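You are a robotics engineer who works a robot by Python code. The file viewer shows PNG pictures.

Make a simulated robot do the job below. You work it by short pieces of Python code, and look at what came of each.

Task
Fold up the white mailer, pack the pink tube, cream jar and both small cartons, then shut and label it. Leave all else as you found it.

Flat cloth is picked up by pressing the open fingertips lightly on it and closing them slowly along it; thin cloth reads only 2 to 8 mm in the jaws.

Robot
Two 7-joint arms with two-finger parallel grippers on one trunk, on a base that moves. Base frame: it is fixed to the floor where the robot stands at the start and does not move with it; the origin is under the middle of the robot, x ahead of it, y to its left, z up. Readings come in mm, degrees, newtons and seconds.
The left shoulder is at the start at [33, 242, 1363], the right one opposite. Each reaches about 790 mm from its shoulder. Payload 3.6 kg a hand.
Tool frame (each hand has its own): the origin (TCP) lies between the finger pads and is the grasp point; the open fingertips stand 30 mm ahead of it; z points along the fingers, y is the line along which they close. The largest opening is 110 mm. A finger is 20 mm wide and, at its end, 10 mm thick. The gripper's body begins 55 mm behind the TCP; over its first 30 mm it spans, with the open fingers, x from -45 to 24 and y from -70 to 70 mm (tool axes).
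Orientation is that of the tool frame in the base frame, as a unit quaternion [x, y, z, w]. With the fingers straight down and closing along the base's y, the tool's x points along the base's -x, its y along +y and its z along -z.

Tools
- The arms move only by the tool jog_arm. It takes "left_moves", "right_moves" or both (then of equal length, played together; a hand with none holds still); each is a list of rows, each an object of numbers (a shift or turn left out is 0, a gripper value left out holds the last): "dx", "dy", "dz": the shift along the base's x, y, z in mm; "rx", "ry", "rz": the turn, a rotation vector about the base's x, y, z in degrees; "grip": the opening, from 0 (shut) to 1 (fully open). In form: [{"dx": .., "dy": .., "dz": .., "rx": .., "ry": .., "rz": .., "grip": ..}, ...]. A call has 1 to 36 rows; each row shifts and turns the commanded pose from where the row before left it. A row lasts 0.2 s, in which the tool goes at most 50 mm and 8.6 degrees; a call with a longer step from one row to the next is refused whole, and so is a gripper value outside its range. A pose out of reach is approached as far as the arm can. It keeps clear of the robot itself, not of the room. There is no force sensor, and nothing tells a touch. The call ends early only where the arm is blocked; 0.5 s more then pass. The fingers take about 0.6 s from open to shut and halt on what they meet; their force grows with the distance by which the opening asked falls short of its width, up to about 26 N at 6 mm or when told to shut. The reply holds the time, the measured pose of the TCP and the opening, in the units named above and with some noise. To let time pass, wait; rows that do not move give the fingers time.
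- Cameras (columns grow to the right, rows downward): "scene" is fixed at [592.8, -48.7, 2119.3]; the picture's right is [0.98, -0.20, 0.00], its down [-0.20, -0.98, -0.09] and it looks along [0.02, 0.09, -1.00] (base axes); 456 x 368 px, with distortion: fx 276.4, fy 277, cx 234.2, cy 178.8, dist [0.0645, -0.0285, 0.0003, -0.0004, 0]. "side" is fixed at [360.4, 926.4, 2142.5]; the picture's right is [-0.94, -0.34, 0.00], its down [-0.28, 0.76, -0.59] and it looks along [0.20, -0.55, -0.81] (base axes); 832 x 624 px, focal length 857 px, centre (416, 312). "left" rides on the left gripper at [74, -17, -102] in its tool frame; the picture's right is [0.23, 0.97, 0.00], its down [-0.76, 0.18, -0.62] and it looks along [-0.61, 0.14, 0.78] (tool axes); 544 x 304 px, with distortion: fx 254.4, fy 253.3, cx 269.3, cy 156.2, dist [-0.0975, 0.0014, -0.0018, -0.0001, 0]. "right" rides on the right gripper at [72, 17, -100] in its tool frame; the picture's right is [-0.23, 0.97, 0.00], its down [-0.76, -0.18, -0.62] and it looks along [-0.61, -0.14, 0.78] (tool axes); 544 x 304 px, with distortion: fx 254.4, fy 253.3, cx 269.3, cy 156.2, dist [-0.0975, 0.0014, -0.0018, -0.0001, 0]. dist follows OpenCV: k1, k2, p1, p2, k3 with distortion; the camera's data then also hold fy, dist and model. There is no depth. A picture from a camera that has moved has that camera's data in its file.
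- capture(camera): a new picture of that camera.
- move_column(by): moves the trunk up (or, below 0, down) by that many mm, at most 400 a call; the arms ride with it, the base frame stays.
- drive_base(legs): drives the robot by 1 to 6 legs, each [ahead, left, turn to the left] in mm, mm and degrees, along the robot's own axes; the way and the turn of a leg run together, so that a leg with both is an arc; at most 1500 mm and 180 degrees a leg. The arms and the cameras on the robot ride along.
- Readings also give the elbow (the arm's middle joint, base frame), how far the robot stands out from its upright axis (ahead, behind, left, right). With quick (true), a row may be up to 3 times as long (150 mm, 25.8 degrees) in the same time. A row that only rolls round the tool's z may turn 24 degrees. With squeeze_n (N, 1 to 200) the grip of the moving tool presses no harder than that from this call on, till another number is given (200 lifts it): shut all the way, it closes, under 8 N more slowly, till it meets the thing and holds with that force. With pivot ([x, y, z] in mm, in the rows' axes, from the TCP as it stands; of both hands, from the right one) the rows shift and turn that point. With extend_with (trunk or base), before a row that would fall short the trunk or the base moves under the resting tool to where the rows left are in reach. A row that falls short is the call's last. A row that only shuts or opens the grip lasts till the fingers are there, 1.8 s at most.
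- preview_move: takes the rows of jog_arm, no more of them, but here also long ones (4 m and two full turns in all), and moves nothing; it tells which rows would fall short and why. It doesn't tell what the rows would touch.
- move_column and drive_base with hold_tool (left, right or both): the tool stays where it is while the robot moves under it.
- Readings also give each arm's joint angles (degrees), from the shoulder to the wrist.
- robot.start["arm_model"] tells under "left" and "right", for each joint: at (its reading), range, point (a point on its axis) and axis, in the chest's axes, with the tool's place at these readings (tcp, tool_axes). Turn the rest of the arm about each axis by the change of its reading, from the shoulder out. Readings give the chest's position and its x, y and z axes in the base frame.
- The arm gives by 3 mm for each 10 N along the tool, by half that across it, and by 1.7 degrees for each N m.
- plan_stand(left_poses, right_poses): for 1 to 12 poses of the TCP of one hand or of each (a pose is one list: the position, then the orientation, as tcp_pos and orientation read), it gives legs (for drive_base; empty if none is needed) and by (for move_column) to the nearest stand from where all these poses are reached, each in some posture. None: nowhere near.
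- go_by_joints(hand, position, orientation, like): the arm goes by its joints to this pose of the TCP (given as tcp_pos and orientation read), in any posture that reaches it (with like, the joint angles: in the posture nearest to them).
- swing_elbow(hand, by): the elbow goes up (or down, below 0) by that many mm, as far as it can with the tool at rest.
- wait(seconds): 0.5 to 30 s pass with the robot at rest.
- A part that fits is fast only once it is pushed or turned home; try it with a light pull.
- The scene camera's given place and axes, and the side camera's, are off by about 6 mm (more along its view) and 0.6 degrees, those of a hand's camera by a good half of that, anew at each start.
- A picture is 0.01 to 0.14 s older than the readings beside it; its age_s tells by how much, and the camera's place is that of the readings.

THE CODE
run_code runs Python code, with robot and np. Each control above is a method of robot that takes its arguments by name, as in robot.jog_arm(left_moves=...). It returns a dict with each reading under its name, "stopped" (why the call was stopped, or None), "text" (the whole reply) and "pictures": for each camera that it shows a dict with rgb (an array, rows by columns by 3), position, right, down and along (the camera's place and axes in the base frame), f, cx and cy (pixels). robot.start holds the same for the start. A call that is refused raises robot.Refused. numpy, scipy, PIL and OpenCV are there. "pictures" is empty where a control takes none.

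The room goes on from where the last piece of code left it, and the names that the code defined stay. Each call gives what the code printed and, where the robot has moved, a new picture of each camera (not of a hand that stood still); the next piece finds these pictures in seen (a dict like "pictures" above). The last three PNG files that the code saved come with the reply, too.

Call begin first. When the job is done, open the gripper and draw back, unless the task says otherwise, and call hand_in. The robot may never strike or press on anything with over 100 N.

Request:
begin()

```text
The code runs in /workdir/runs/start0.
clock: 0.0
left_tcp_pos: [342.7, -58.5, 1105.1]
left_orientation: [0.001, 1.0, 0.0, 0.0]
left_opening: 109.9
left_joint angles: [76.4, 3.1, -86.8, 98.2, 113.5, -115.9, 132.6]
left_elbow: [337.3, 233.2, 1280.7]
right_tcp_pos: [145.1, -579.8, 1102.1]
right_orientation: [0.0, 1.0, -0.001, 0.0]
right_opening: 110.0
right_joint angles: [74.9, 14.0, 96.6, 117.2, 66.4, 117.5, 9.1]
right_elbow: [313.6, -343.7, 1270.9]
trunk travel left (down, up): [-477.0, 287.0]
robot x, y, heading: [4.0, 0.4, 0.1]
stands out: [413.0, 296.0, 302.0, 650.0]
chest position: [13.7, 0.5, 1363.1]
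chest axes: [[0.9993, 0.0, -0.0362], [0.0, 1.0, 0.0002], [0.0362, -0.0002, 0.9993]]
at 0 s; pictures: scene, right, left, side
```

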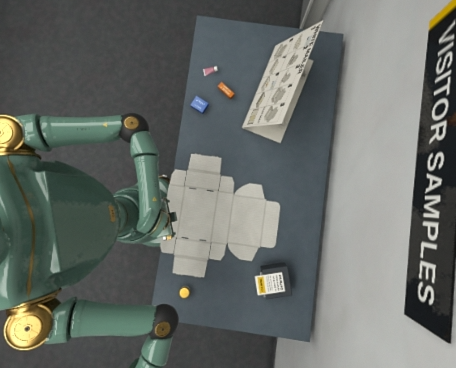

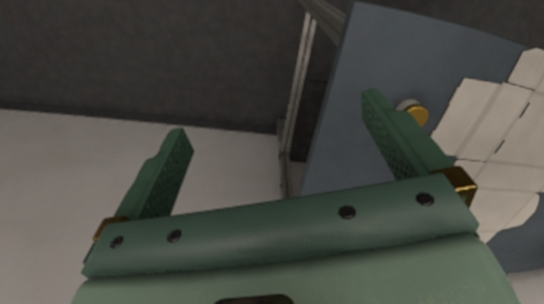

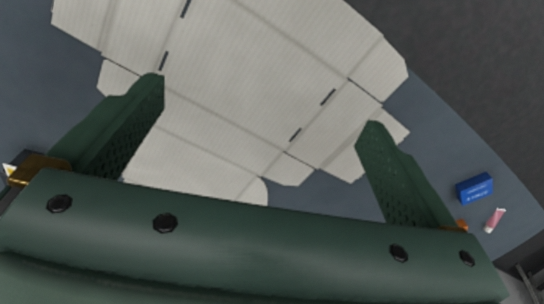

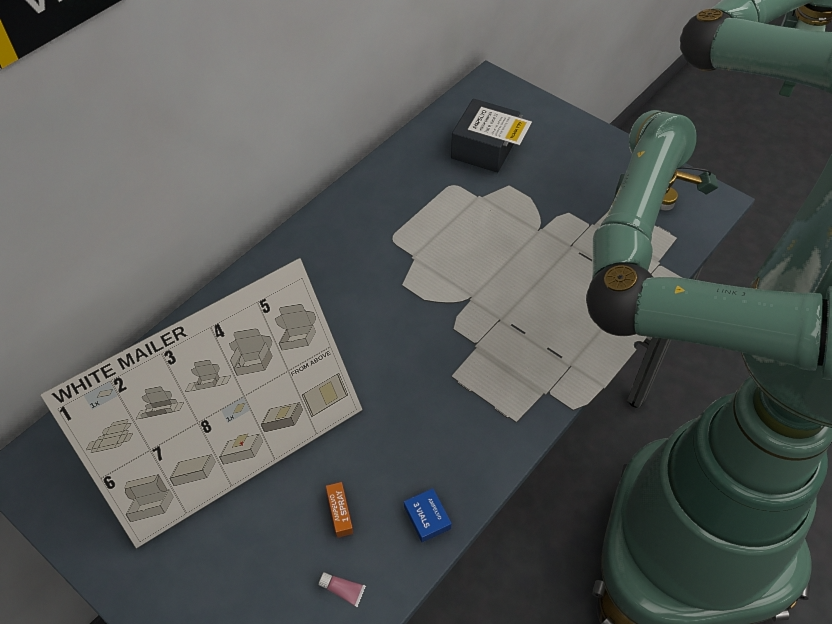

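```python
import numpy as np, cv2, time
from PIL import Image
print(robot.start.keys())
for k,v in robot.start.items():
    if k!='pictures': print(k, v)
P=robot.start['pictures']
for k,v in P.items():
    print(k,{a:b for a,b in v.items() if a!='rgb'}, v['rgb'].shape)
def crop(pic,x0,y0,x1,y1,s,name):
    im=pic['rgb'] if isinstance(pic,dict) else pic
    c=np.asarray(im)[y0:y1,x0:x1]
    c=cv2.resize(c,None,fx=s,fy=s,interpolation=cv2.INTER_CUBIC)
    Image.fromarray(c).save(name)
crop(P['side'],30,250,380,560,4,'a.png')
crop(P['side'],380,90,720,430,3.5,'b.png')
crop(P['scene'],150,140,320,320,6,'c.png')
```

```text
dict_keys(['stopped', 'text', 'clock', 'left_tcp_pos', 'left_orientation', 'left_opening', 'left_joint angles', 'left_elbow', 'right_tcp_pos', 'right_orientation', 'right_opening', 'right_joint angles', 'right_elbow', 'trunk travel left (down, up)', 'robot x, y, heading', 'stands out', 'chest position', 'chest axes', 'pictures', 'arm_model'])
stopped None
text clock: 0.0
left_tcp_pos: [342.7, -58.5, 1105.1]
left_orientation: [0.001, 1.0, 0.0, 0.0]
left_opening: 109.9
left_joint angles: [76.4, 3.1, -86.8, 98.2, 113.5, -115.9, 132.6]
left_elbow: [337.3, 233.2, 1280.7]
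right_tcp_pos: [145.1, -579.8, 1102.1]
right_orientation: [0.0, 1.0, -0.001, 0.0]
right_opening: 110.0
right_joint angles: [74.9, 14.0, 96.6, 117.2, 66.4, 117.5, 9.1]
right_elbow: [313.6, -343.7, 1270.9]
trunk travel left (down, up): [-477.0, 287.0]
robot x, y, heading: [4.0, 0.4, 0.1]
stands out: [413.0, 296.0, 302.0, 650.0]
chest position: [13.7, 0.5, 1363.1]
chest axes: [[0.9993, 0.0, -0.0362], [0.0, 1.0, 0.0002], [0.0362, -0.0002, 0.9993]]
clock 0.0
left_tcp_pos [342.7, -58.5, 1105.1]
left_orientation [0.001, 1.0, 0.0, 0.0]
left_opening 109.9
left_joint angles [76.4, 3.1, -86.8, 98.2, 113.5, -115.9, 132.6]
left_elbow [337.3, 233.2, 1280.7]
right_tcp_pos [145.1, -579.8, 1102.1]
right_orientation [0.0, 1.0, -0.001, 0.0]
right_opening 110.0
right_joint angles [74.9, 14.0, 96.6, 117.2, 66.4, 117.5, 9.1]
right_elbow [313.6, -343.7, 1270.9]
trunk travel left (down, up) [-477.0, 287.0]
robot x, y, heading [4.0, 0.4, 0.1]
stands out [413.0, 296.0, 302.0, 650.0]
chest position [13.7, 0.5, 1363.1]
chest axes [[0.9993, 0.0, -0.0362], [0.0, 1.0, 0.0002], [0.0362, -0.0002, 0.9993]]
arm_model {'left': {'at': [76.44, 3.14, -86.75, 98.17, 113.49, -115.92, 132.62], 'range': [[-66.0, 170.0], [-23.0, 147.0], [-147.0, 147.0], [2.0, 144.0], [-164.0, 164.0], [-164.0, 164.0], [-172.0, 172.0]], 'point': [[19.5, 174.0, 0.2], [19.5, 242.0, 0.2], [110.3, 247.1, -21.7], [324.3, 230.0, -71.5], [345.9, 135.8, -71.2], [331.8, -59.0, -56.4], [333.8, -59.0, -111.4]], 'axis': [[0.0, -1.0, 0.0002], [0.2342, 0.0002, 0.9722], [-0.9707, -0.0548, 0.2338], [-0.2308, -0.0568, -0.9714], [0.0722, 0.9945, -0.0753], [-0.6549, 0.5865, 0.4766], [-0.0363, 0.0003, 0.9993]], 'slides': [False, False, False, False, False, False, False], 'tcp': [338.7, -59.0, -246.3], 'tool_axes': [[-0.9993, 0.0, -0.0363], [0.0, 1.0, -0.0003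], [0.0363, -0.0003, -0.9993]]}, 'right': {'at': [74.9, 14.04, 96.63, 117.21, 66.39, 117.48, 9.06], 'range': [[-66.0, 170.0], [-23.0, 147.0], [-147.0, 147.0], [2.0, 144.0], [-164.0, 164.0], [-164.0, 164.0], [-172.0, 172.0]], 'point': [[19.5, -173.4, 0.3], [19.5, -241.4, 0.3], [107.1, -264.1, -23.3], [304.1, -345.2, -79.8], [263.9, -433.1, -80.4], [134.2, -579.2, -66.2], [136.2, -579.2, -121.2]], 'axis': [[0.0, -1.0, 0.0002], [-0.2601, -0.0002, -0.9656], [0.9367, -0.2426, -0.2522], [-0.2313, 0.1117, -0.9664], [-0.662, -0.746, 0.0722], [0.1544, -0.8553, -0.4947], [0.0362, -0.0003, -0.9993]], 'slides': [False, False, False, False, False, False, False], 'tcp': [141.1, -579.3, -256.1], 'tool_axes': [[-0.9993, 0.0, -0.0362], [0.0001, 1.0, -0.0003], [0.0362, -0.0003, -0.9993]]}}
scene {'position': array([ 592.8,  -48.7, 2119.3]), 'right': array([ 0.979 , -0.2039,  0.    ]), 'down': array([-0.2031, -0.9751, -0.0891]), 'along': array([ 0.0182,  0.0872, -0.996 ]), 'f': 276.4, 'cx': 234.2, 'cy': 178.8, 'fy': 277.0, 'dist': array([ 0.0645, -0.0285,  0.0003, -0.0004,  0.    ]), 'model': 'radial', 'age_s': 0.088} (368, 456, 3)
right {'position': array([  74.3, -563.4, 1200.7]), 'right': array([ 2.287e-01,  9.735e-01, -4.000e-04]), 'down': array([ 0.7613, -0.1786,  0.6233]), 'along': array([ 0.6067, -0.1428, -0.782 ]), 'f': 254.4, 'cx': 269.3, 'cy': 156.2, 'fy': 253.3, 'dist': array([-0.0975,  0.0014, -0.0018, -0.0001,  0.    ]), 'model': 'radial', 'age_s': 0.11} (304, 544, 3)
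left {'position': array([ 269.5,  -76.2, 1206. ]), 'right': array([-2.272e-01,  9.738e-01,  5.000e-04]), 'down': array([0.7622, 0.1774, 0.6226]), 'along': array([ 0.6062,  0.1417, -0.7825]), 'f': 254.4, 'cx': 269.3, 'cy': 156.2, 'fy': 253.3, 'dist': array([-0.0975,  0.0014, -0.0018, -0.0001,  0.    ]), 'model': 'radial', 'age_s': 0.107} (304, 544, 3)
side {'position': array([ 360.4,  926.4, 2142.5]), 'right': array([-0.9402, -0.3406,  0.    ]), 'down': array([-0.2755,  0.7605, -0.588 ]), 'along': array([ 0.2003, -0.5528, -0.8089]), 'f': 857.2, 'cx': 416.0, 'cy': 312.0, 'age_s': 0.101} (624, 832, 3)
at 0 s; pictures: a.png, b.png, c.png
```

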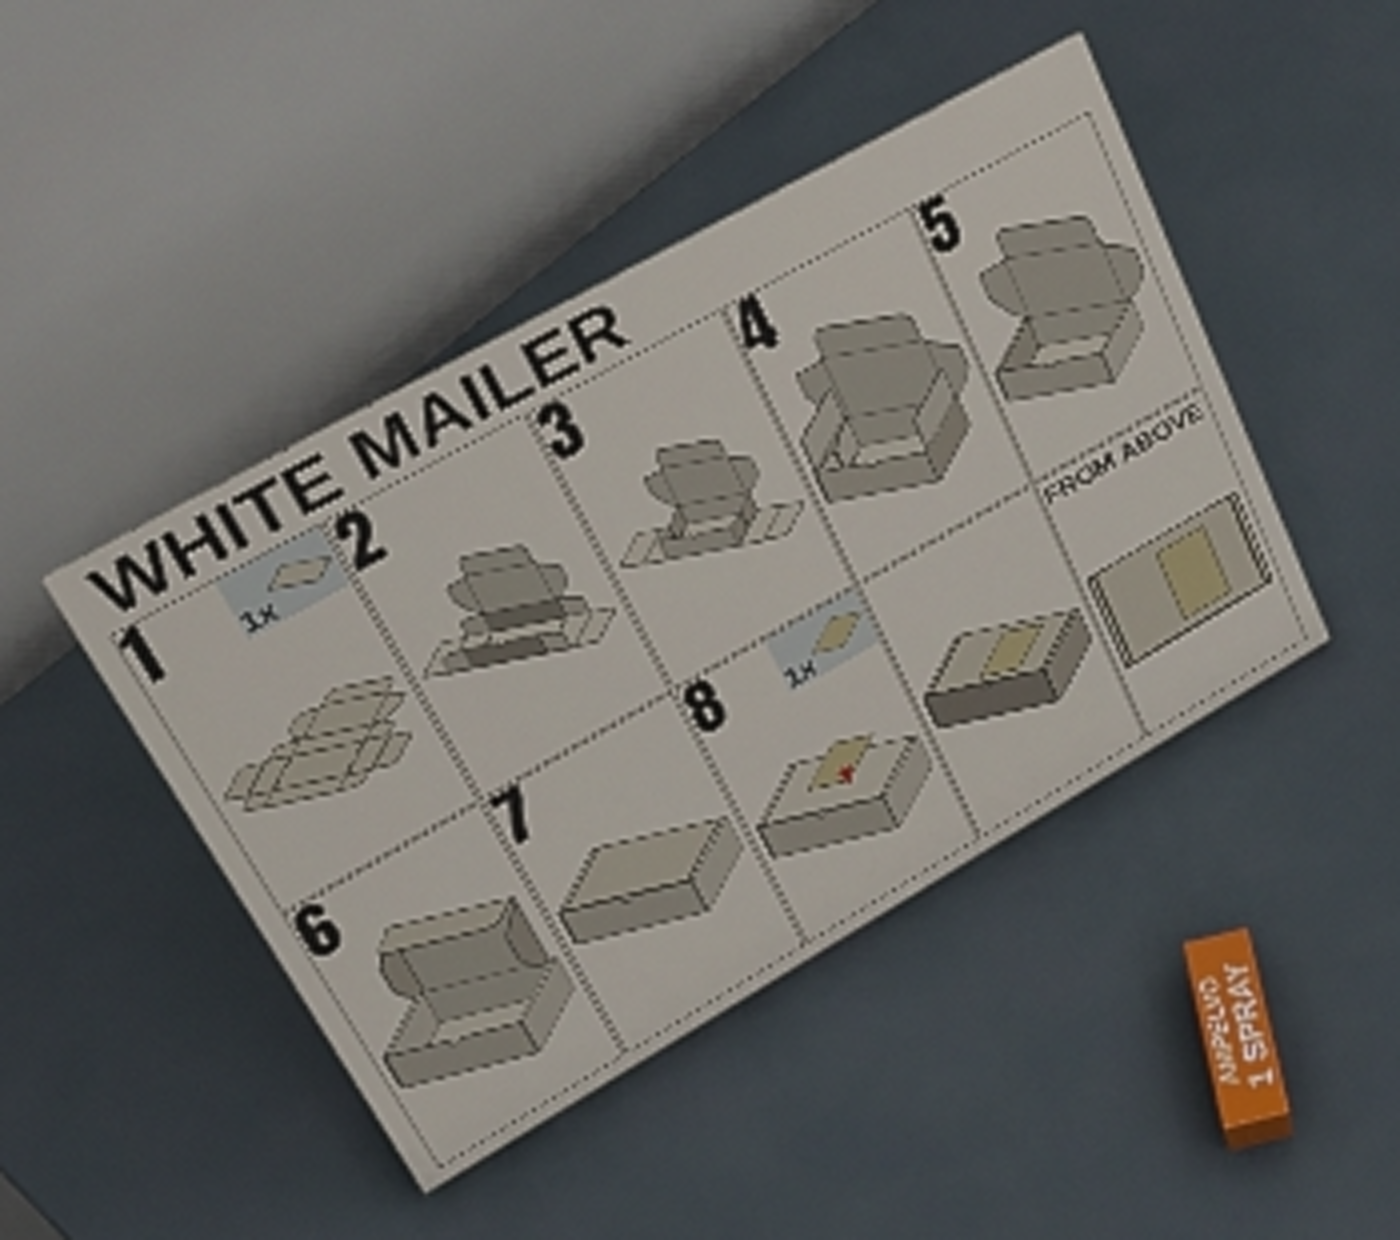

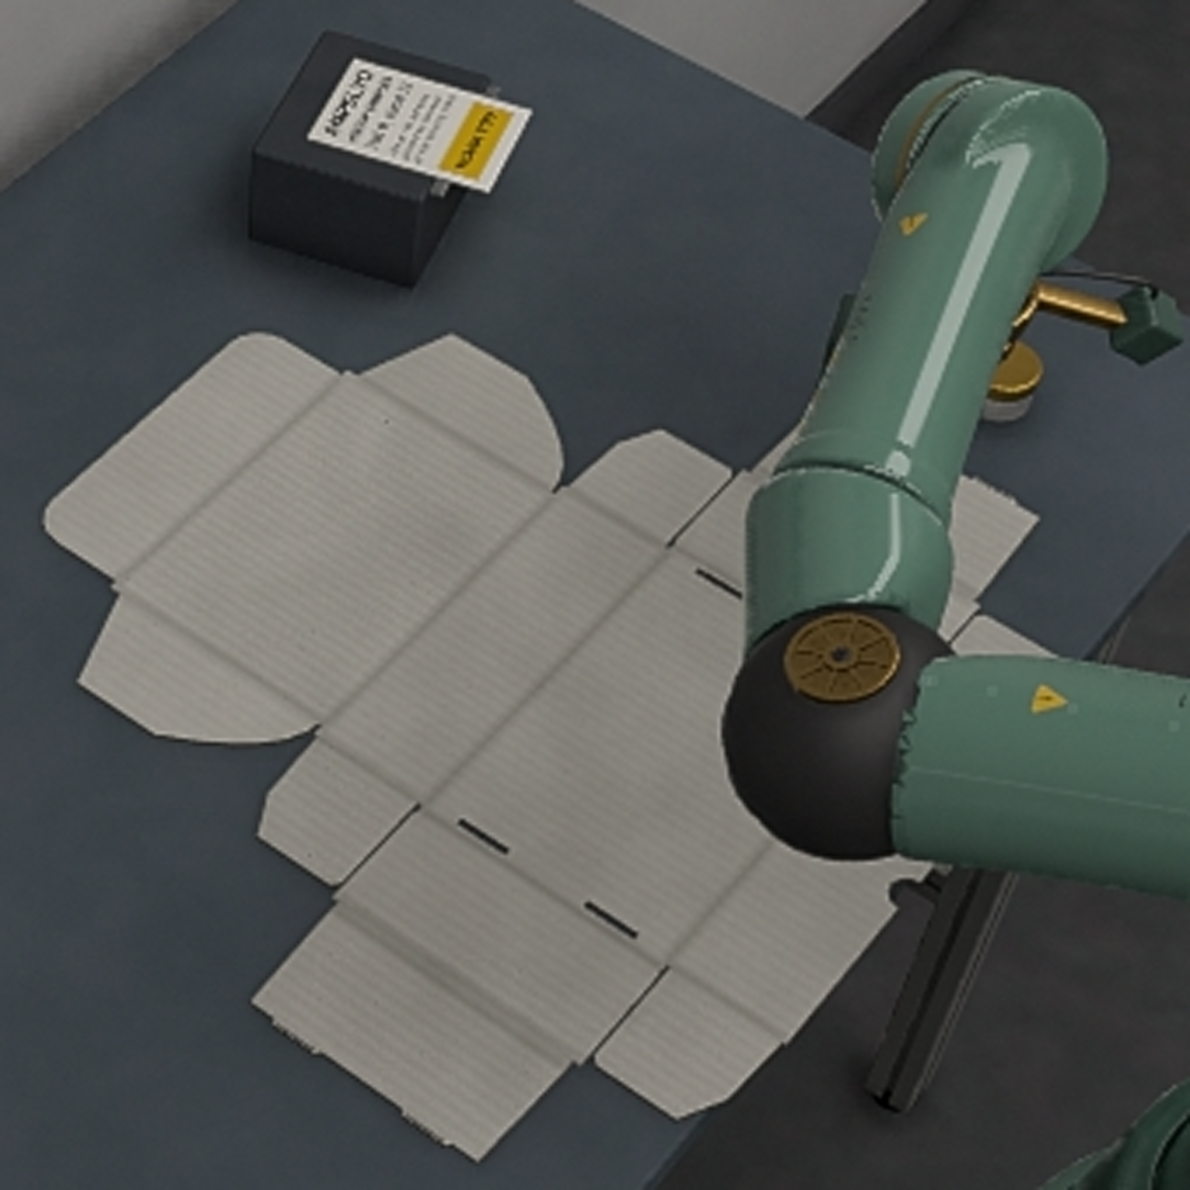

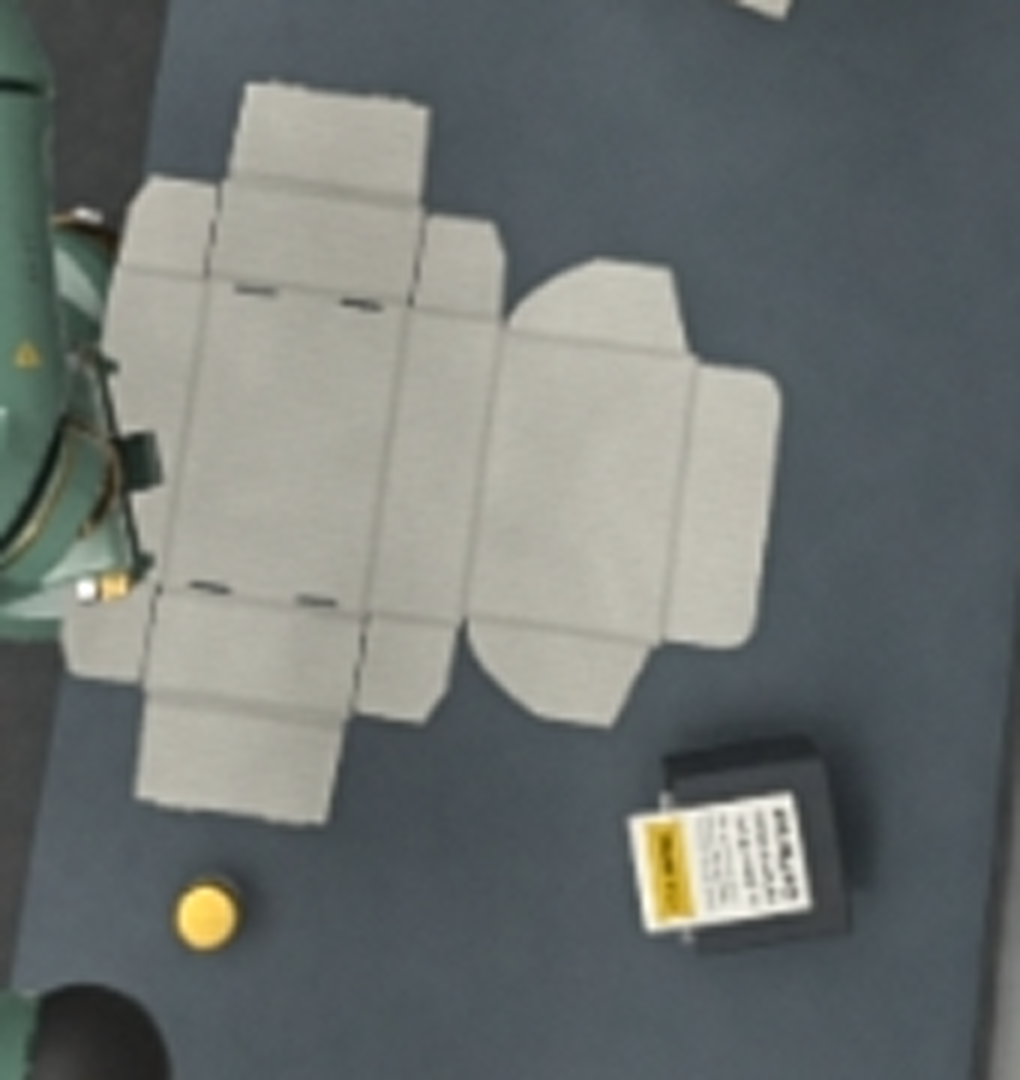

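```python
from scipy.spatial.transform import Rotation as Rot
def camK(p):
    K=np.array([[p['f'],0,p['cx']],[0,p.get('fy',p['f']),p['cy']],[0,0,1.]])
    d=np.array(p.get('dist',np.zeros(5)),float)
    R=np.array([p['right'],p['down'],p['along']],float)
    return K,d,R,np.array(p['position'],float)
def ray(p,uv):
    K,d,R,c=camK(p)
    n=cv2.undistortPointsIter(np.array([[uv]],float),K,d,None,None,(cv2.TERM_CRITERIA_COUNT,50,1e-9))[0,0]
    v=R.T@np.array([n[0],n[1],1.]); return c,v/np.linalg.norm(v)
def onz(p,uv,z):
    c,v=ray(p,uv); return c+v*(z-c[2])/v[2]
def proj(p,X):
    K,d,R,c=camK(p)
    X=np.atleast_2d(np.array(X,float))
    Y=(X-c)@R.T
    x=Y[:,0]/Y[:,2]; y=Y[:,1]/Y[:,2]; r2=x*x+y*y
    k=1+d[0]*r2+d[1]*r2**2+d[4]*r2**3
    xd=x*k+2*d[2]*x*y+d[3]*(r2+2*x*x); yd=y*k+d[2]*(r2+2*y*y)+2*d[3]*x*y
    return np.stack([K[0,0]*xd+K[0,2],K[1,1]*yd+K[1,2]],1)
def tri(*obs):
    A=np.zeros((3,3));b=np.zeros(3);L=[]
    for p,uv in obs:
        c,v=ray(p,uv);M=np.eye(3)-np.outer(v,v);A+=M;b+=M@c;L.append((c,M))
    X=np.linalg.solve(A,b)
    return X,[round(float(np.linalg.norm(M@(X-c))),1) for c,M in L]
np.set_printoptions(precision=1,suppress=True,linewidth=150)
sb=lambda x,y:(380+(x+.5)/3.5-.5,90+(y+.5)/3.5-.5)
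sc=lambda x,y:(150+(x+.5)/6-.5,140+(y+.5)/6-.5)
pairs={'slotL_back':((483,836),(362,303)),'slotL_front':((611,919),(255,291)),'innerL_b':((253,1000),(429,107)),'innerL_f':((478,1160),(247,85)),
'wingL':((79,680),(669,268)),'wingR':((451,334),(612,725)),'lab1':((532,108),(648,932)),'lab2':((490,193),(629,816)),'lab3':((307,137),(792,793)),'lab4':((355,58),(812,910))}
for k,(a,b) in pairs.items():
    print(k,tri((P['side'],sb(*a)),(P['scene'],sc(*b))))
crop(P['left'],0,0,544,304,2.5,'a.png')
```

```text
slotL_back (array([493.8,  31.9, 872.8]), [4.3, 4.3])
slotL_front (array([417.8,  57.6, 870.7]), [3.2, 3.2])
innerL_b (array([573.3, 167.1, 874.2]), [3.8, 3.8])
innerL_f (array([442.4, 212.8, 869.6]), [2.4, 2.4])
wingL (array([724.5,  10.3, 877.5]), [4.5, 4.5])
wingR (array([ 611.6, -307.7,  872.4]), [5.7, 5.7])
lab1 (array([ 604.9, -430. ,  945.3]), [6.2, 6.2])
lab2 (array([ 608.6, -354.3,  943.4]), [6.0, 6.0])
lab3 (array([ 721.2, -360.8,  946.4]), [5.7, 5.7])
lab4 (array([ 716.8, -438.5,  944.2]), [6.4, 6.4])
at 0 s; pictures: a.png
```

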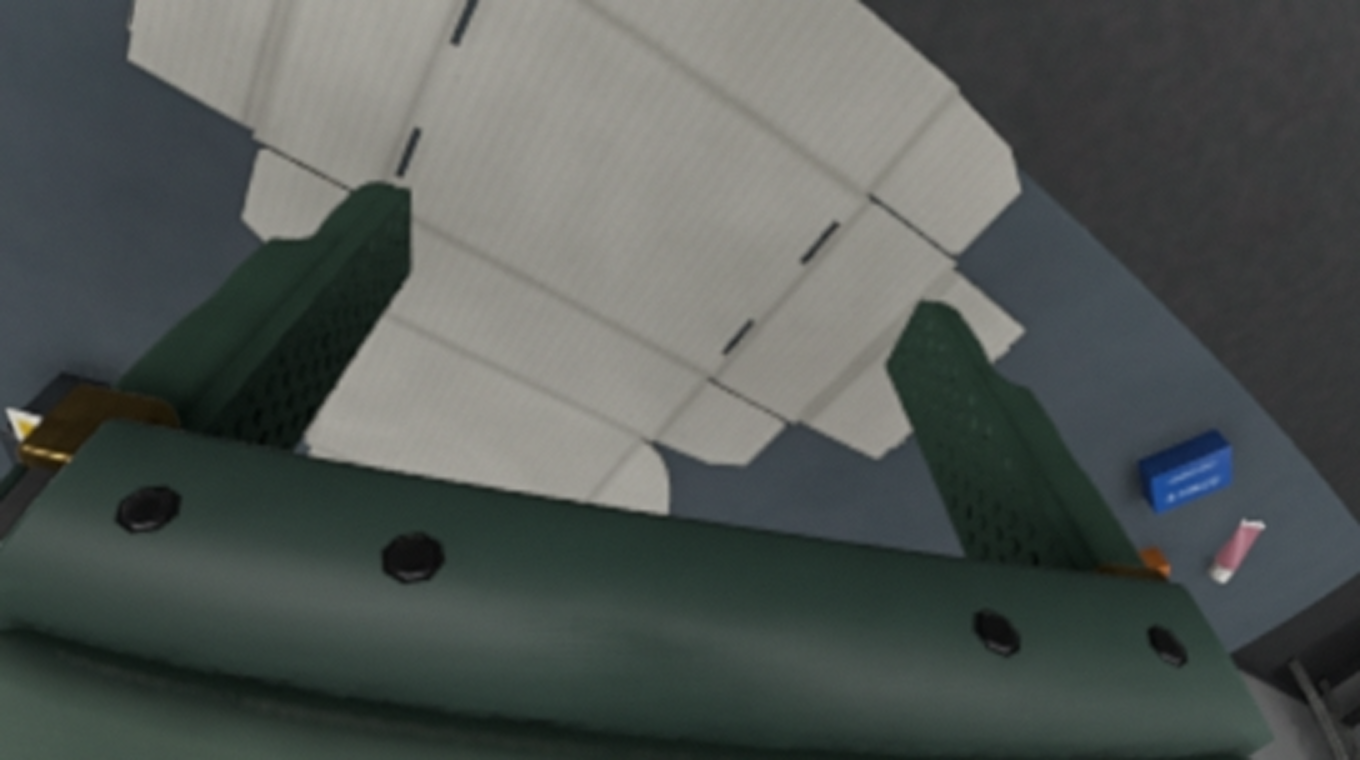

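```python
import json, pickle
ST={'r':robot.start}
def rd(): return ST['r']
def upd(r):
    ST['r']=r
    if r.get('stopped'): print('STOPPED:',r['stopped'])
    return r
def pose(h):
    r=rd(); return np.array(r[h+'_tcp_pos'],float),Rot.from_quat(r[h+'_orientation'])
def show():
    r=rd()
    for h in('left','right'):
        p,R=pose(h);M=R.as_matrix()
        print(h,p,'z',np.round(M[:,2],2).tolist(),'y',np.round(M[:,1],2).tolist(),'open',r[h+'_opening'],'q',r[h+'_joint angles'],'elb',r[h+'_elbow'])
    print('clock',r['clock'],'base',r['robot x, y, heading'],'chest',r['chest position'])
def ortho(p,x0,x1,y0,y1,z,s=2.,org=(0,0),ang=0):
    # picture: up = +x(u), left = +y(v)
    xs=np.arange(x1,x0,-1/s);ys=np.arange(y1,y0,-1/s)
    X,Y=np.meshgrid(xs,ys,indexing='ij')
    c,sn=np.cos(np.radians(ang)),np.sin(np.radians(ang))
    W=np.stack([org[0]+c*X-sn*Y,org[1]+sn*X+c*Y,np.full_like(X,z)],-1).reshape(-1,3)
    uv=proj(p,W).reshape(*X.shape,2).astype(np.float32)
    return cv2.remap(np.asarray(p['rgb']),uv[...,0],uv[...,1],cv2.INTER_CUBIC)
r=upd(robot.jog_arm(left_moves=[{'dy':40,'dz':8}]*8))
show()
print(r['text'])
for nm,cam in(('a.png','scene'),('b.png','side')):
    Image.fromarray(ortho(r['pictures'][cam],100,1100,-650,800,872,1.0)).save(nm)
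```

```text
left [ 341.6  261.8 1167.5] z [-0.0, -0.0, -1.0] y [0.0, 1.0, -0.0] open 109.9 q [78.3, 63.7, -75.3, 129.7, 126.4, -117.5, 104.4] elb [193.6, 509.1, 1329.7]
right [ 146.1 -579.3 1101.5] z [0.0, -0.0, -1.0] y [0.0, 1.0, -0.0] open 110.0 q [74.8, 14.0, 96.7, 117.2, 66.5, 117.5, 9.1] elb [313.6, -345.7, 1270.3]
clock 2.1 base [4.0, 0.4, 0.1] chest [13.4, 1.0, 1363.6]
clock: 2.1
left_tcp_pos: [341.6, 261.8, 1167.5]
left_orientation: [0.002, 1.0, -0.002, 0.0]
left_opening: 109.9
left_joint angles: [78.3, 63.7, -75.3, 129.7, 126.4, -117.5, 104.4]
left_elbow: [193.6, 509.1, 1329.7]
right_tcp_pos: [146.1, -579.3, 1101.5]
right_orientation: [0.0, 1.0, -0.001, 0.0]
right_opening: 110.0
right_joint angles: [74.8, 14.0, 96.7, 117.2, 66.5, 117.5, 9.1]
right_elbow: [313.6, -345.7, 1270.3]
left joints allow a turn about the tool's z of: [300.0, -70.0]
trunk travel left (down, up): [-477.0, 287.0]
robot x, y, heading: [4.0, 0.4, 0.1]
stands out: [396.0, 296.0, 576.0, 649.0]
chest position: [13.4, 1.0, 1363.6]
chest axes: [[0.9994, -0.0001, -0.0358], [0.0001, 1.0, -0.0002], [0.0358, 0.0002, 0.9994]]
Traceback (most recent call last):
  File "code3", line 29, in <module>
    Image.fromarray(ortho(r['pictures'][cam],100,1100,-650,800,872,1.0)).save(nm)
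                          ~~~~~~~~~~~~~^^^^^
KeyError: 'scene'
at 2 s; pictures: scene, left, side
```

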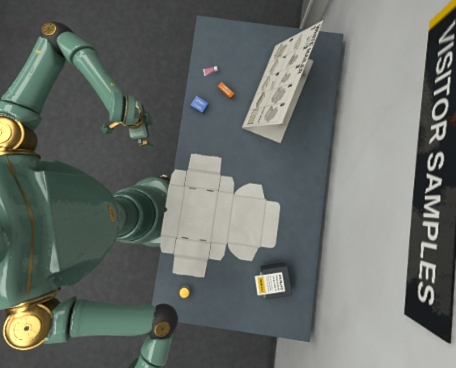

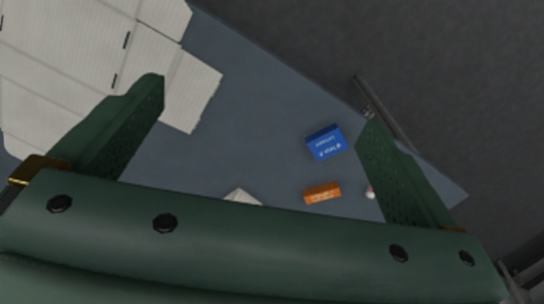

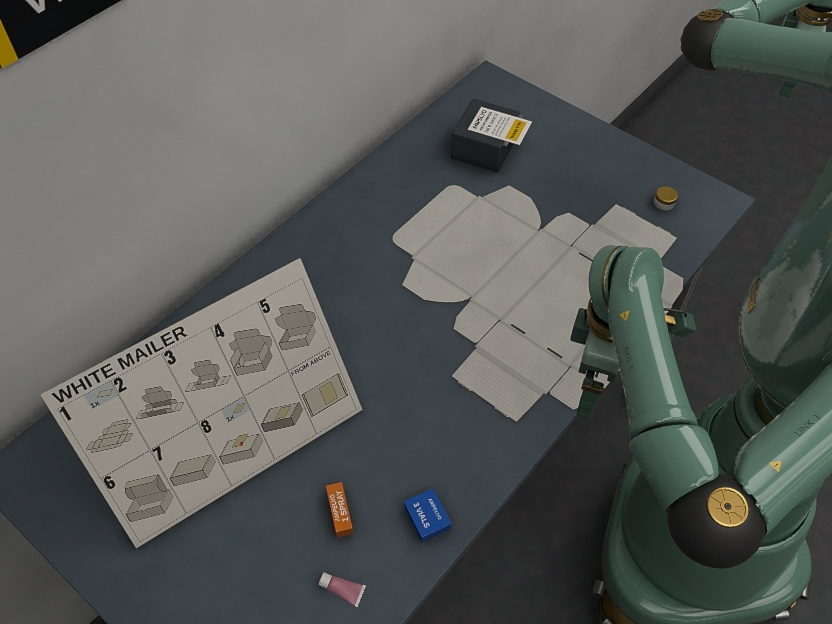

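```python
def cap(cam,n=1):
    ims=[]
    for i in range(n):
        r=robot.capture(camera=cam)
        p=dict(r['pictures'][cam]); ims.append(np.asarray(p['rgb']).astype(np.float32))
    p['rgb']=np.clip(np.mean(ims,0)+.5,0,255).astype(np.uint8)
    return p
t=time.time()
S0=cap('scene',6); D0=cap('side',6)
print(time.time()-t)
Image.fromarray(ortho(S0,100,1100,-650,800,872,1.0)).save('a.png')
Image.fromarray(ortho(D0,100,1100,-650,800,872,1.0)).save('b.png')
# card rectified
src=np.float32([[41,395],[300.5,258],[362,409.5],[136.5,548]]);dst=np.float32([[0,0],[1800,0],[1800,1150],[0,1150]])
Image.fromarray(cv2.warpPerspective(D0['rgb'],cv2.getPerspectiveTransform(src,dst),(1800,1150),flags=cv2.INTER_LANCZOS4)).save('c.png')
```

```text
9.660412311553955
at 2 s; pictures: a.png, b.png, c.png
```

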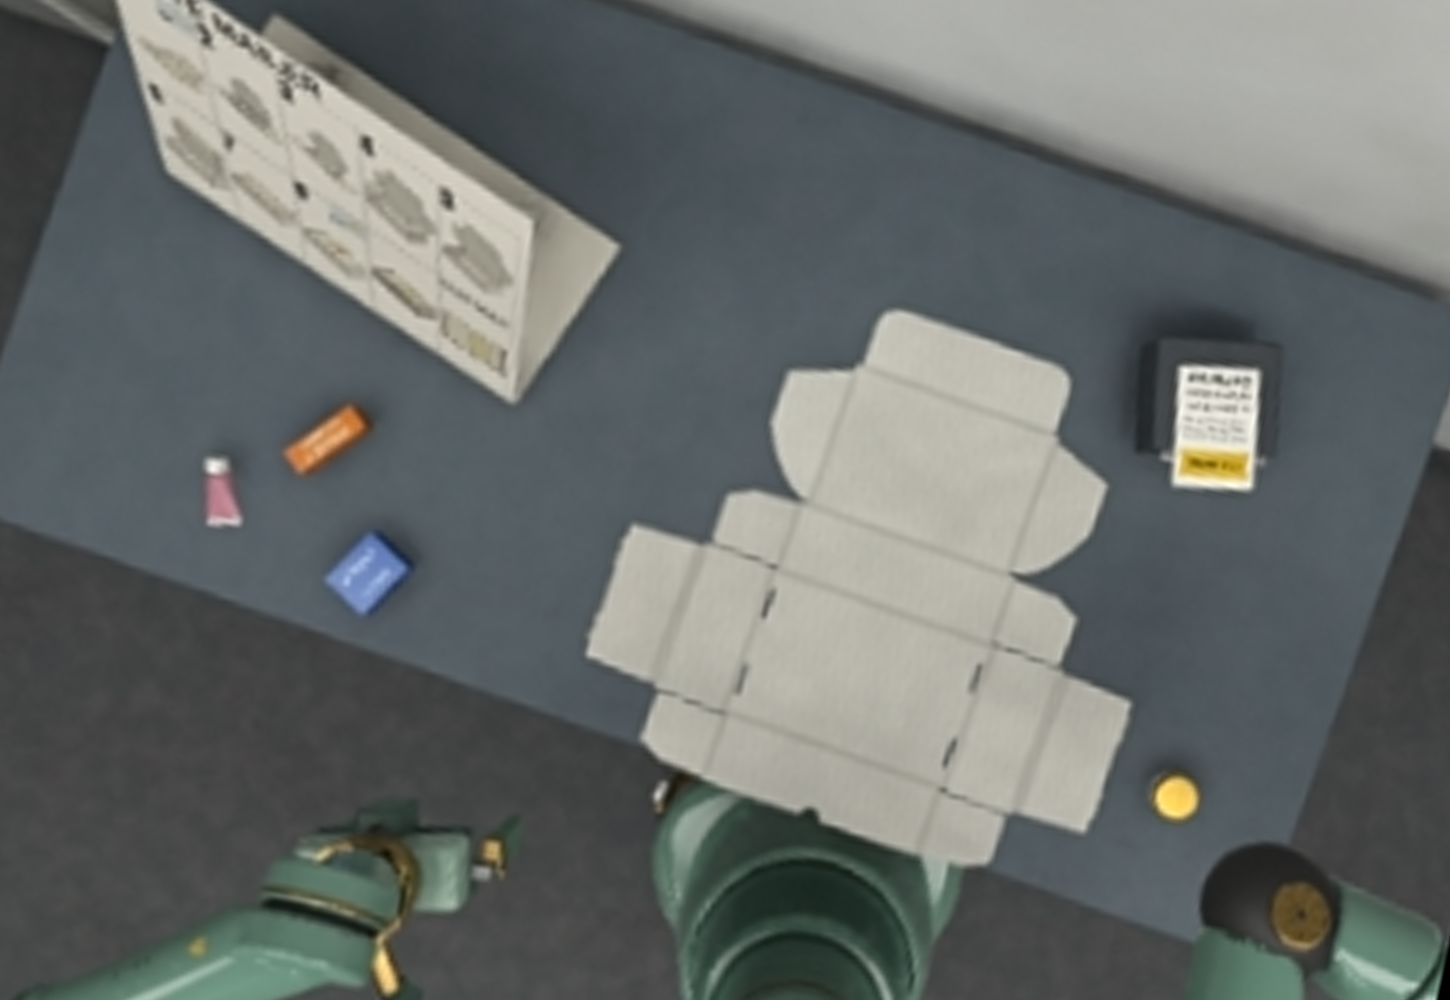

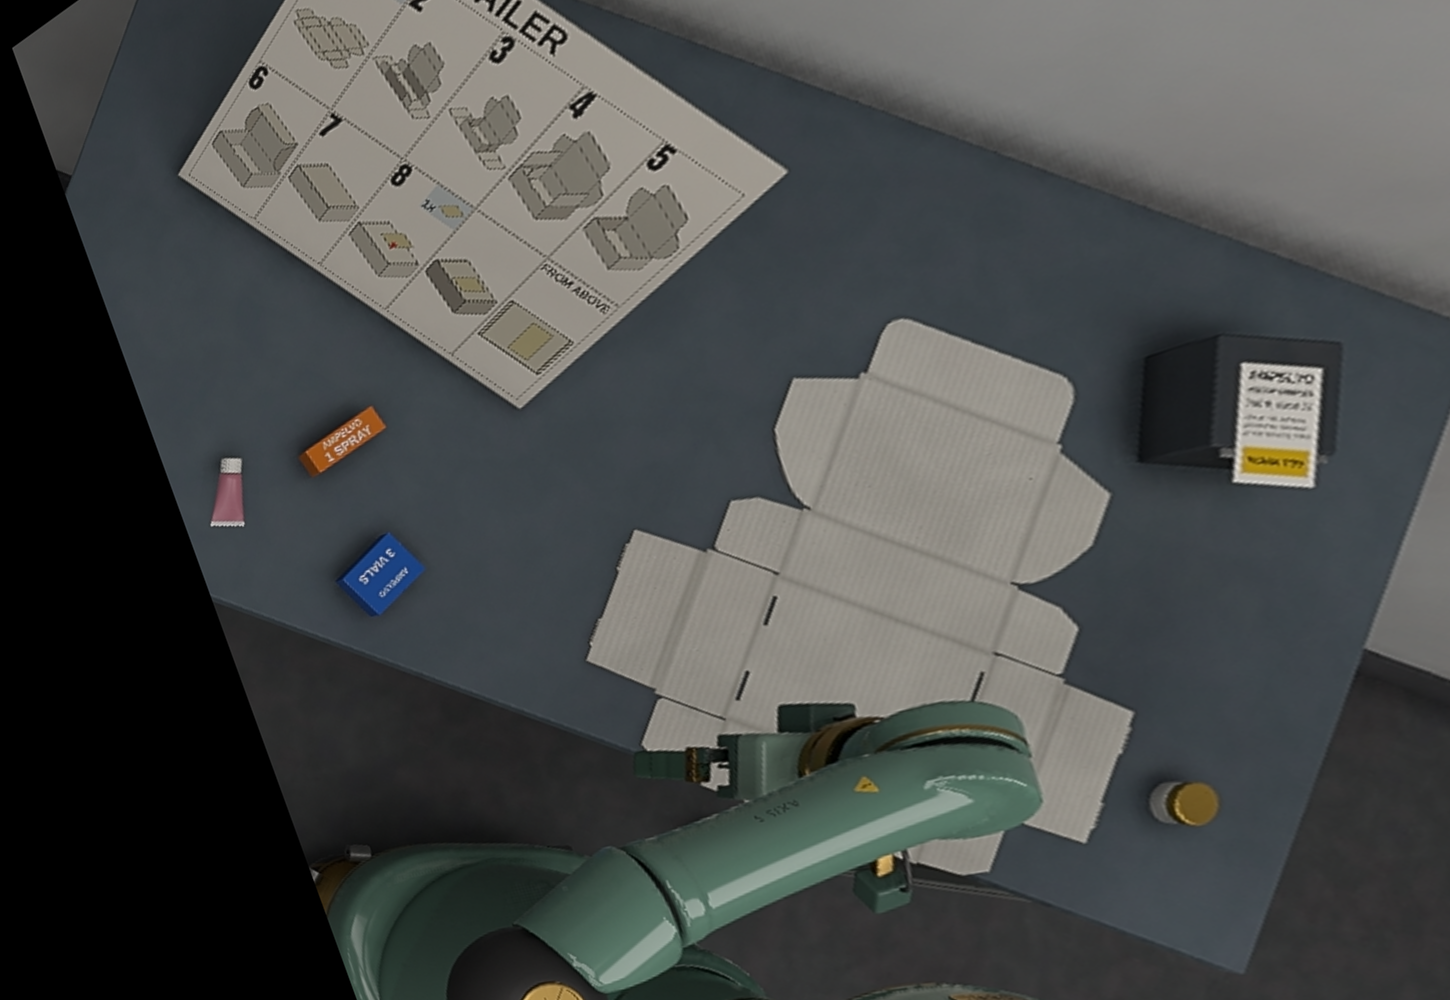

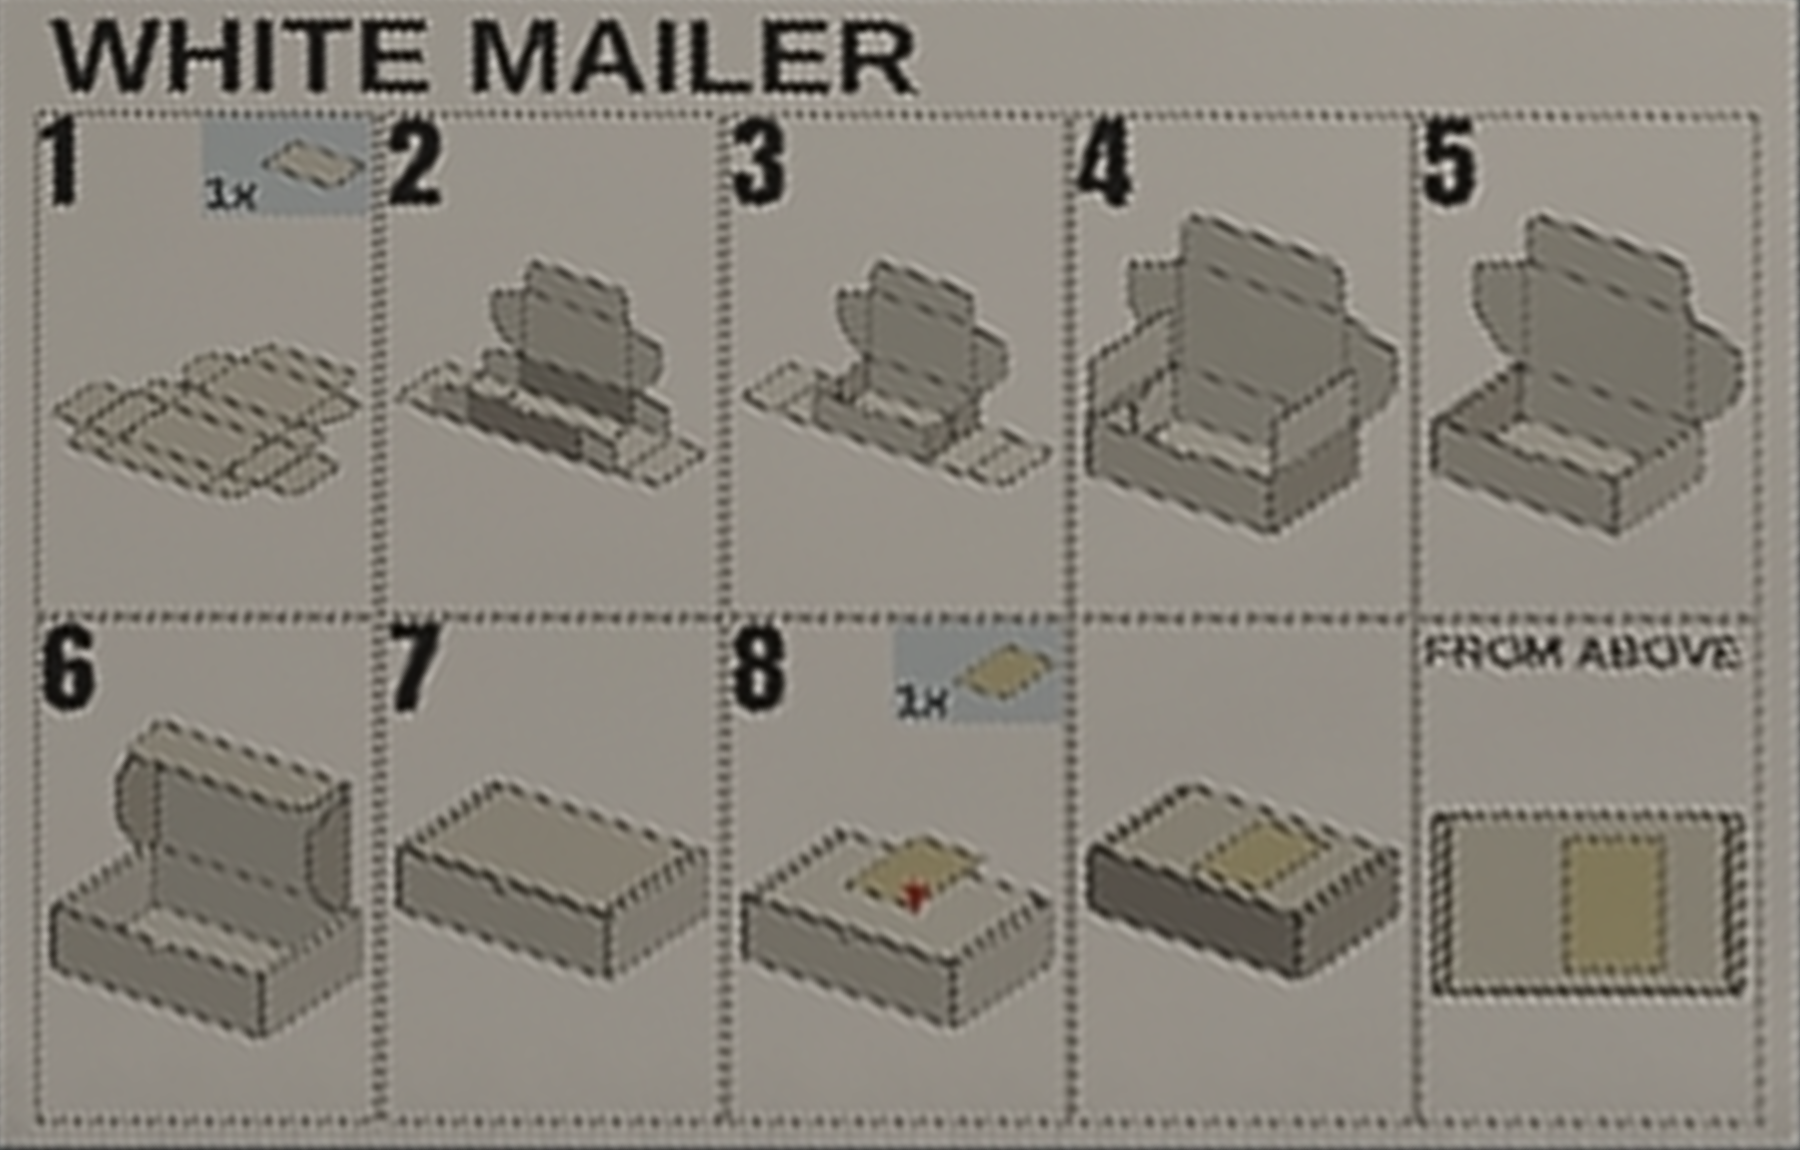

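```python
a=np.radians(-19.5)
r=upd(robot.drive_base(legs=[[0,0,-19.6],[-30,85,0]]))
show()
print(r['text'])
```

```text
left [ 408.5  222.7 1167.9] z [-0.0, 0.0, -1.0] y [0.33, 0.94, -0.0] open 109.9 q [78.4, 63.6, -75.4, 129.5, 126.4, -117.7, 104.6] elb [350.6, 506.4, 1329.9]
right [ -55.1 -503.4 1100.5] z [0.0, 0.0, -1.0] y [0.33, 0.94, 0.0] open 110.0 q [74.8, 14.0, 96.7, 117.2, 66.5, 117.5, 9.1] elb [183.7, -337.1, 1273.1]
clock 5.0 base [3.2, 92.6, -19.3] chest [12.8, 86.2, 1364.8]
clock: 5.0
left_tcp_pos: [408.5, 222.7, 1167.9]
left_orientation: [0.168, 0.986, 0.0, -0.001]
left_opening: 109.9
left_joint angles: [78.4, 63.6, -75.4, 129.5, 126.4, -117.7, 104.6]
left_elbow: [350.6, 506.4, 1329.9]
right_tcp_pos: [-55.1, -503.4, 1100.5]
right_orientation: [0.169, 0.986, 0.0, 0.0]
right_opening: 110.0
right_joint angles: [74.8, 14.0, 96.7, 117.2, 66.5, 117.5, 9.1]
right_elbow: [183.7, -337.1, 1273.1]
trunk travel left (down, up): [-477.0, 286.0]
robot x, y, heading: [3.2, 92.6, -19.3]
stands out: [397.0, 289.0, 574.0, 650.0]
chest position: [12.8, 86.2, 1364.8]
chest axes: [[0.9423, -0.3327, -0.0362], [0.333, 0.9429, 0.0007], [0.0339, -0.0128, 0.9993]]
at 5 s; pictures: scene, right, left, side
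```

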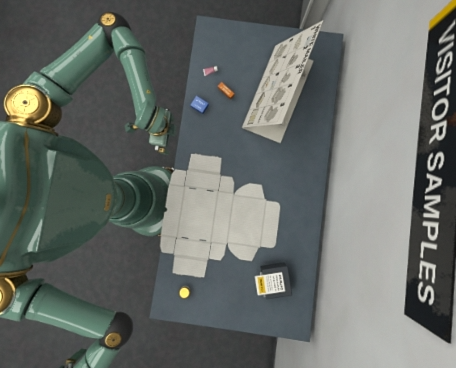

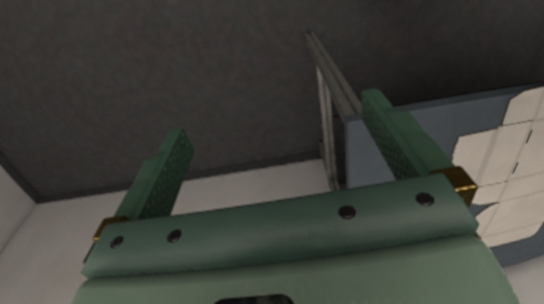

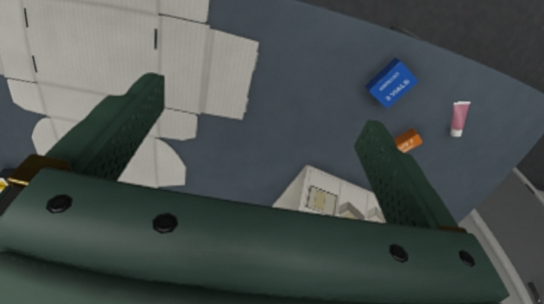

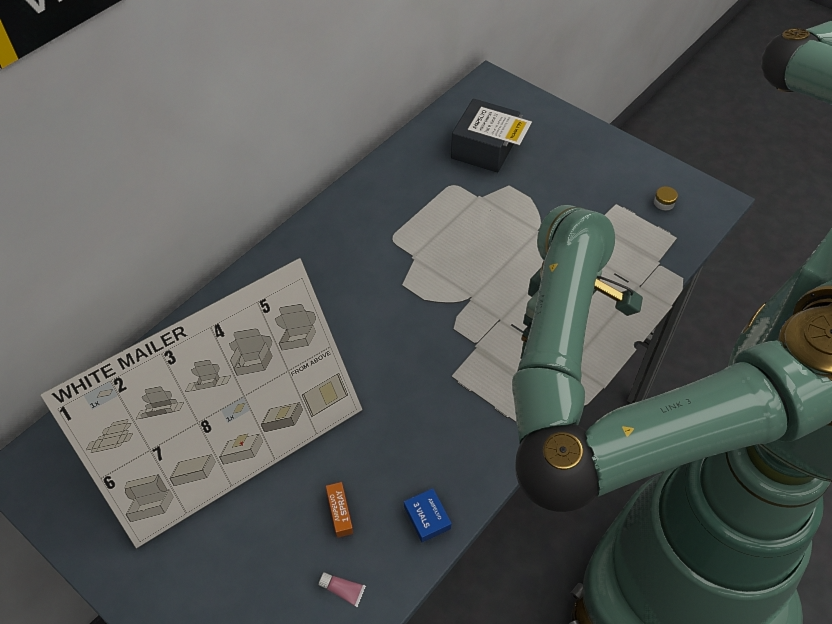

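```python
from scipy.spatial.transform import Slerp
ANG=-19.5; ORG=np.array([292.7,-12.4,870.]); RT=Rot.from_euler('z',ANG,degrees=True)
def toB(p): return RT.apply(np.array(p,float))+ORG
def toT(p): return RT.inv().apply(np.array(p,float)-ORG)
def nrm(v): v=np.array(v,float); return v/np.linalg.norm(v)
def ori(z,x=None,y=None):
    z=nrm(z)
    if x is not None:
        x=np.array(x,float); x=nrm(x-z*(x@z)); y=np.cross(z,x)
    else:
        y=np.array(y,float); y=nrm(y-z*(y@z)); x=np.cross(y,z)
    return Rot.from_matrix(np.stack([x,y,z],1))
def rot(ax,deg): return Rot.from_rotvec(nrm({'u':(1,0,0),'v':(0,1,0),'w':(0,0,1)}.get(ax,ax) if isinstance(ax,str) else ax)*np.radians(deg))
DOWN=ori((0,0,-1),x=(-1,0,0))
def meas(h):
    p,R=pose(h); return toT(p),RT.inv()*R
CMD={}
def sync(h=None):
    for k in([h] if h else['left','right']): CMD[k]=meas(k)
sync()
def mkrows(h,wps,n_list):
    p0,R0=CMD[h]; rows=[]; poses=[]
    for (p,R,g),n in zip(wps,n_list):
        rv=(R*R0.inv()).as_rotvec()
        d=RT.apply((p-p0)/n); w=np.degrees(RT.apply(rv/n))
        for i in range(n):
            row=dict(dx=float(d[0]),dy=float(d[1]),dz=float(d[2]),rx=float(w[0]),ry=float(w[1]),rz=float(w[2]))
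            if g is not None: row['grip']=float(np.clip(g/110,0,1))
            rows.append(row); poses.append((p0+(p-p0)*(i+1)/n,Rot.from_rotvec(rv*(i+1)/n)*R0))
        p0,R0=p,R
    return rows,poses
def normwp(h,wps):
    out=[];p0,R0=CMD[h]
    for w in wps:
        p=p0 if w[0] is None else np.array(w[0],float); R=R0 if len(w)<2 or w[1] is None else w[1]; g=w[2] if len(w)>2 else None
        out.append((p,R,g));p0,R0=p,R
    return out
def nsteps(h,wps,sp,asp):
    p0,R0=CMD[h];N=[]
    for p,R,g in wps:
        N.append(max(1,int(np.ceil(np.linalg.norm(p-p0)/sp-1e-6)),int(np.ceil(np.degrees((R*R0.inv()).magnitude())/asp-1e-6))));p0,R0=p,R
    return N
def err(h):
    p,R=meas(h); return p-CMD[h][0],np.degrees((R*CMD[h][1].inv()).as_rotvec())
def st(hs=('left','right')):
    for h in hs:
        p,R=meas(h);e,ea=err(h)
        print(h,'tcp',p,'tip',p+R.apply([0,0,30]),'err',e,ea,'open',rd()[h+'_opening'],'q',np.round(rd()[h+'_joint angles']).astype(int).tolist(),'elb',toT(rd()[h+'_elbow']).round())
class Halt(Exception): pass
def mv(left=None,right=None,sp=30,asp=7,quiet=False,preview=False,**kw):
    W={h:normwp(h,w) for h,w in(('left',left),('right',right)) if w}
    Ns=[nsteps(h,w,sp,asp) for h,w in W.items()]
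    N=np.max(np.array(Ns),0).tolist()
    RP={h:mkrows(h,w,N) for h,w in W.items()}
    tot=sum(N)
    if preview:
        r=robot.preview_move(**{h+'_moves':RP[h][0][:36] for h in W}); print(r['text']); return r
    for i in range(0,tot,36):
        r=upd(robot.jog_arm(**{h+'_moves':RP[h][0][i:i+36] for h in W},**kw))
        for h in W: CMD[h]=RP[h][1][min(i+36,tot)-1]
        if r.get('stopped'):
            print(r['text']); st(W.keys()); sync(); raise Halt(r['stopped'])
    if not quiet: st(W.keys())
    return r
st()
CAL=[]
def calshot(h):
    p=cap(h,1); p['hand']=h; p['tool']=pose(h); CAL.append(p); return p
mv(left=[((130,60,260),DOWN)]); calshot('left')
mv(left=[((230,40,250),rot('v',25)*DOWN)]); calshot('left')
mv(left=[((330,0,250),rot('v',30)*DOWN)]); calshot('left')
def tile(ims,cols,name,s=1):
    ims=[np.asarray(i['rgb'] if isinstance(i,dict) else i) for i in ims]
    while len(ims)%cols: ims.append(np.zeros_like(ims[0]))
    T=np.vstack([np.hstack(ims[i:i+cols]) for i in range(0,len(ims),cols)])
    Image.fromarray(cv2.resize(T,None,fx=s,fy=s,interpolation=cv2.INTER_CUBIC)).save(name)
tile(CAL,2,'a.png',1.5)
```

```text
left tcp [ 30.7 260.3 297.9] tip [ 30.6 260.3 267.9] err [0. 0. 0.] [0. 0. 0.] open 109.9 q [78, 64, -75, 130, 126, -118, 105] elb [-119.  508.  460.]
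right tcp [-164.  -578.9  230.5] tip [-164.  -578.9  200.5] err [0. 0. 0.] [0. 0. 0.] open 110.0 q [75, 14, 97, 117, 66, 118, 9] elb [   6. -342.  403.]
left tcp [130.2  61.6 260.4] tip [130.1  61.7 230.4] err [0.2 1.6 0.4] [0.2 0.2 0.2] open 109.9 q [80, 21, -82, 95, 118, -116, 112] elb [ 20. 327. 430.]
left tcp [216.6  44.5 250.7] tip [205.5  44.6 222.8] err [-13.4   4.5   0.7] [-0.  -3.5 -0.3] open 109.9 q [83, -9, -78, 21, 135, -133, 80] elb [ 24. 165. 452.]
left tcp [218.3  44.2 251.2] tip [207.3  44.3 223.3] err [-111.7   44.2    1.2] [ 0.1 -8.5 -0.3] open 109.9 q [85, -16, -81, 8, 135, -131, 72] elb [ 14. 130. 461.]
at 9 s; pictures: scene, left, side, a.png
```

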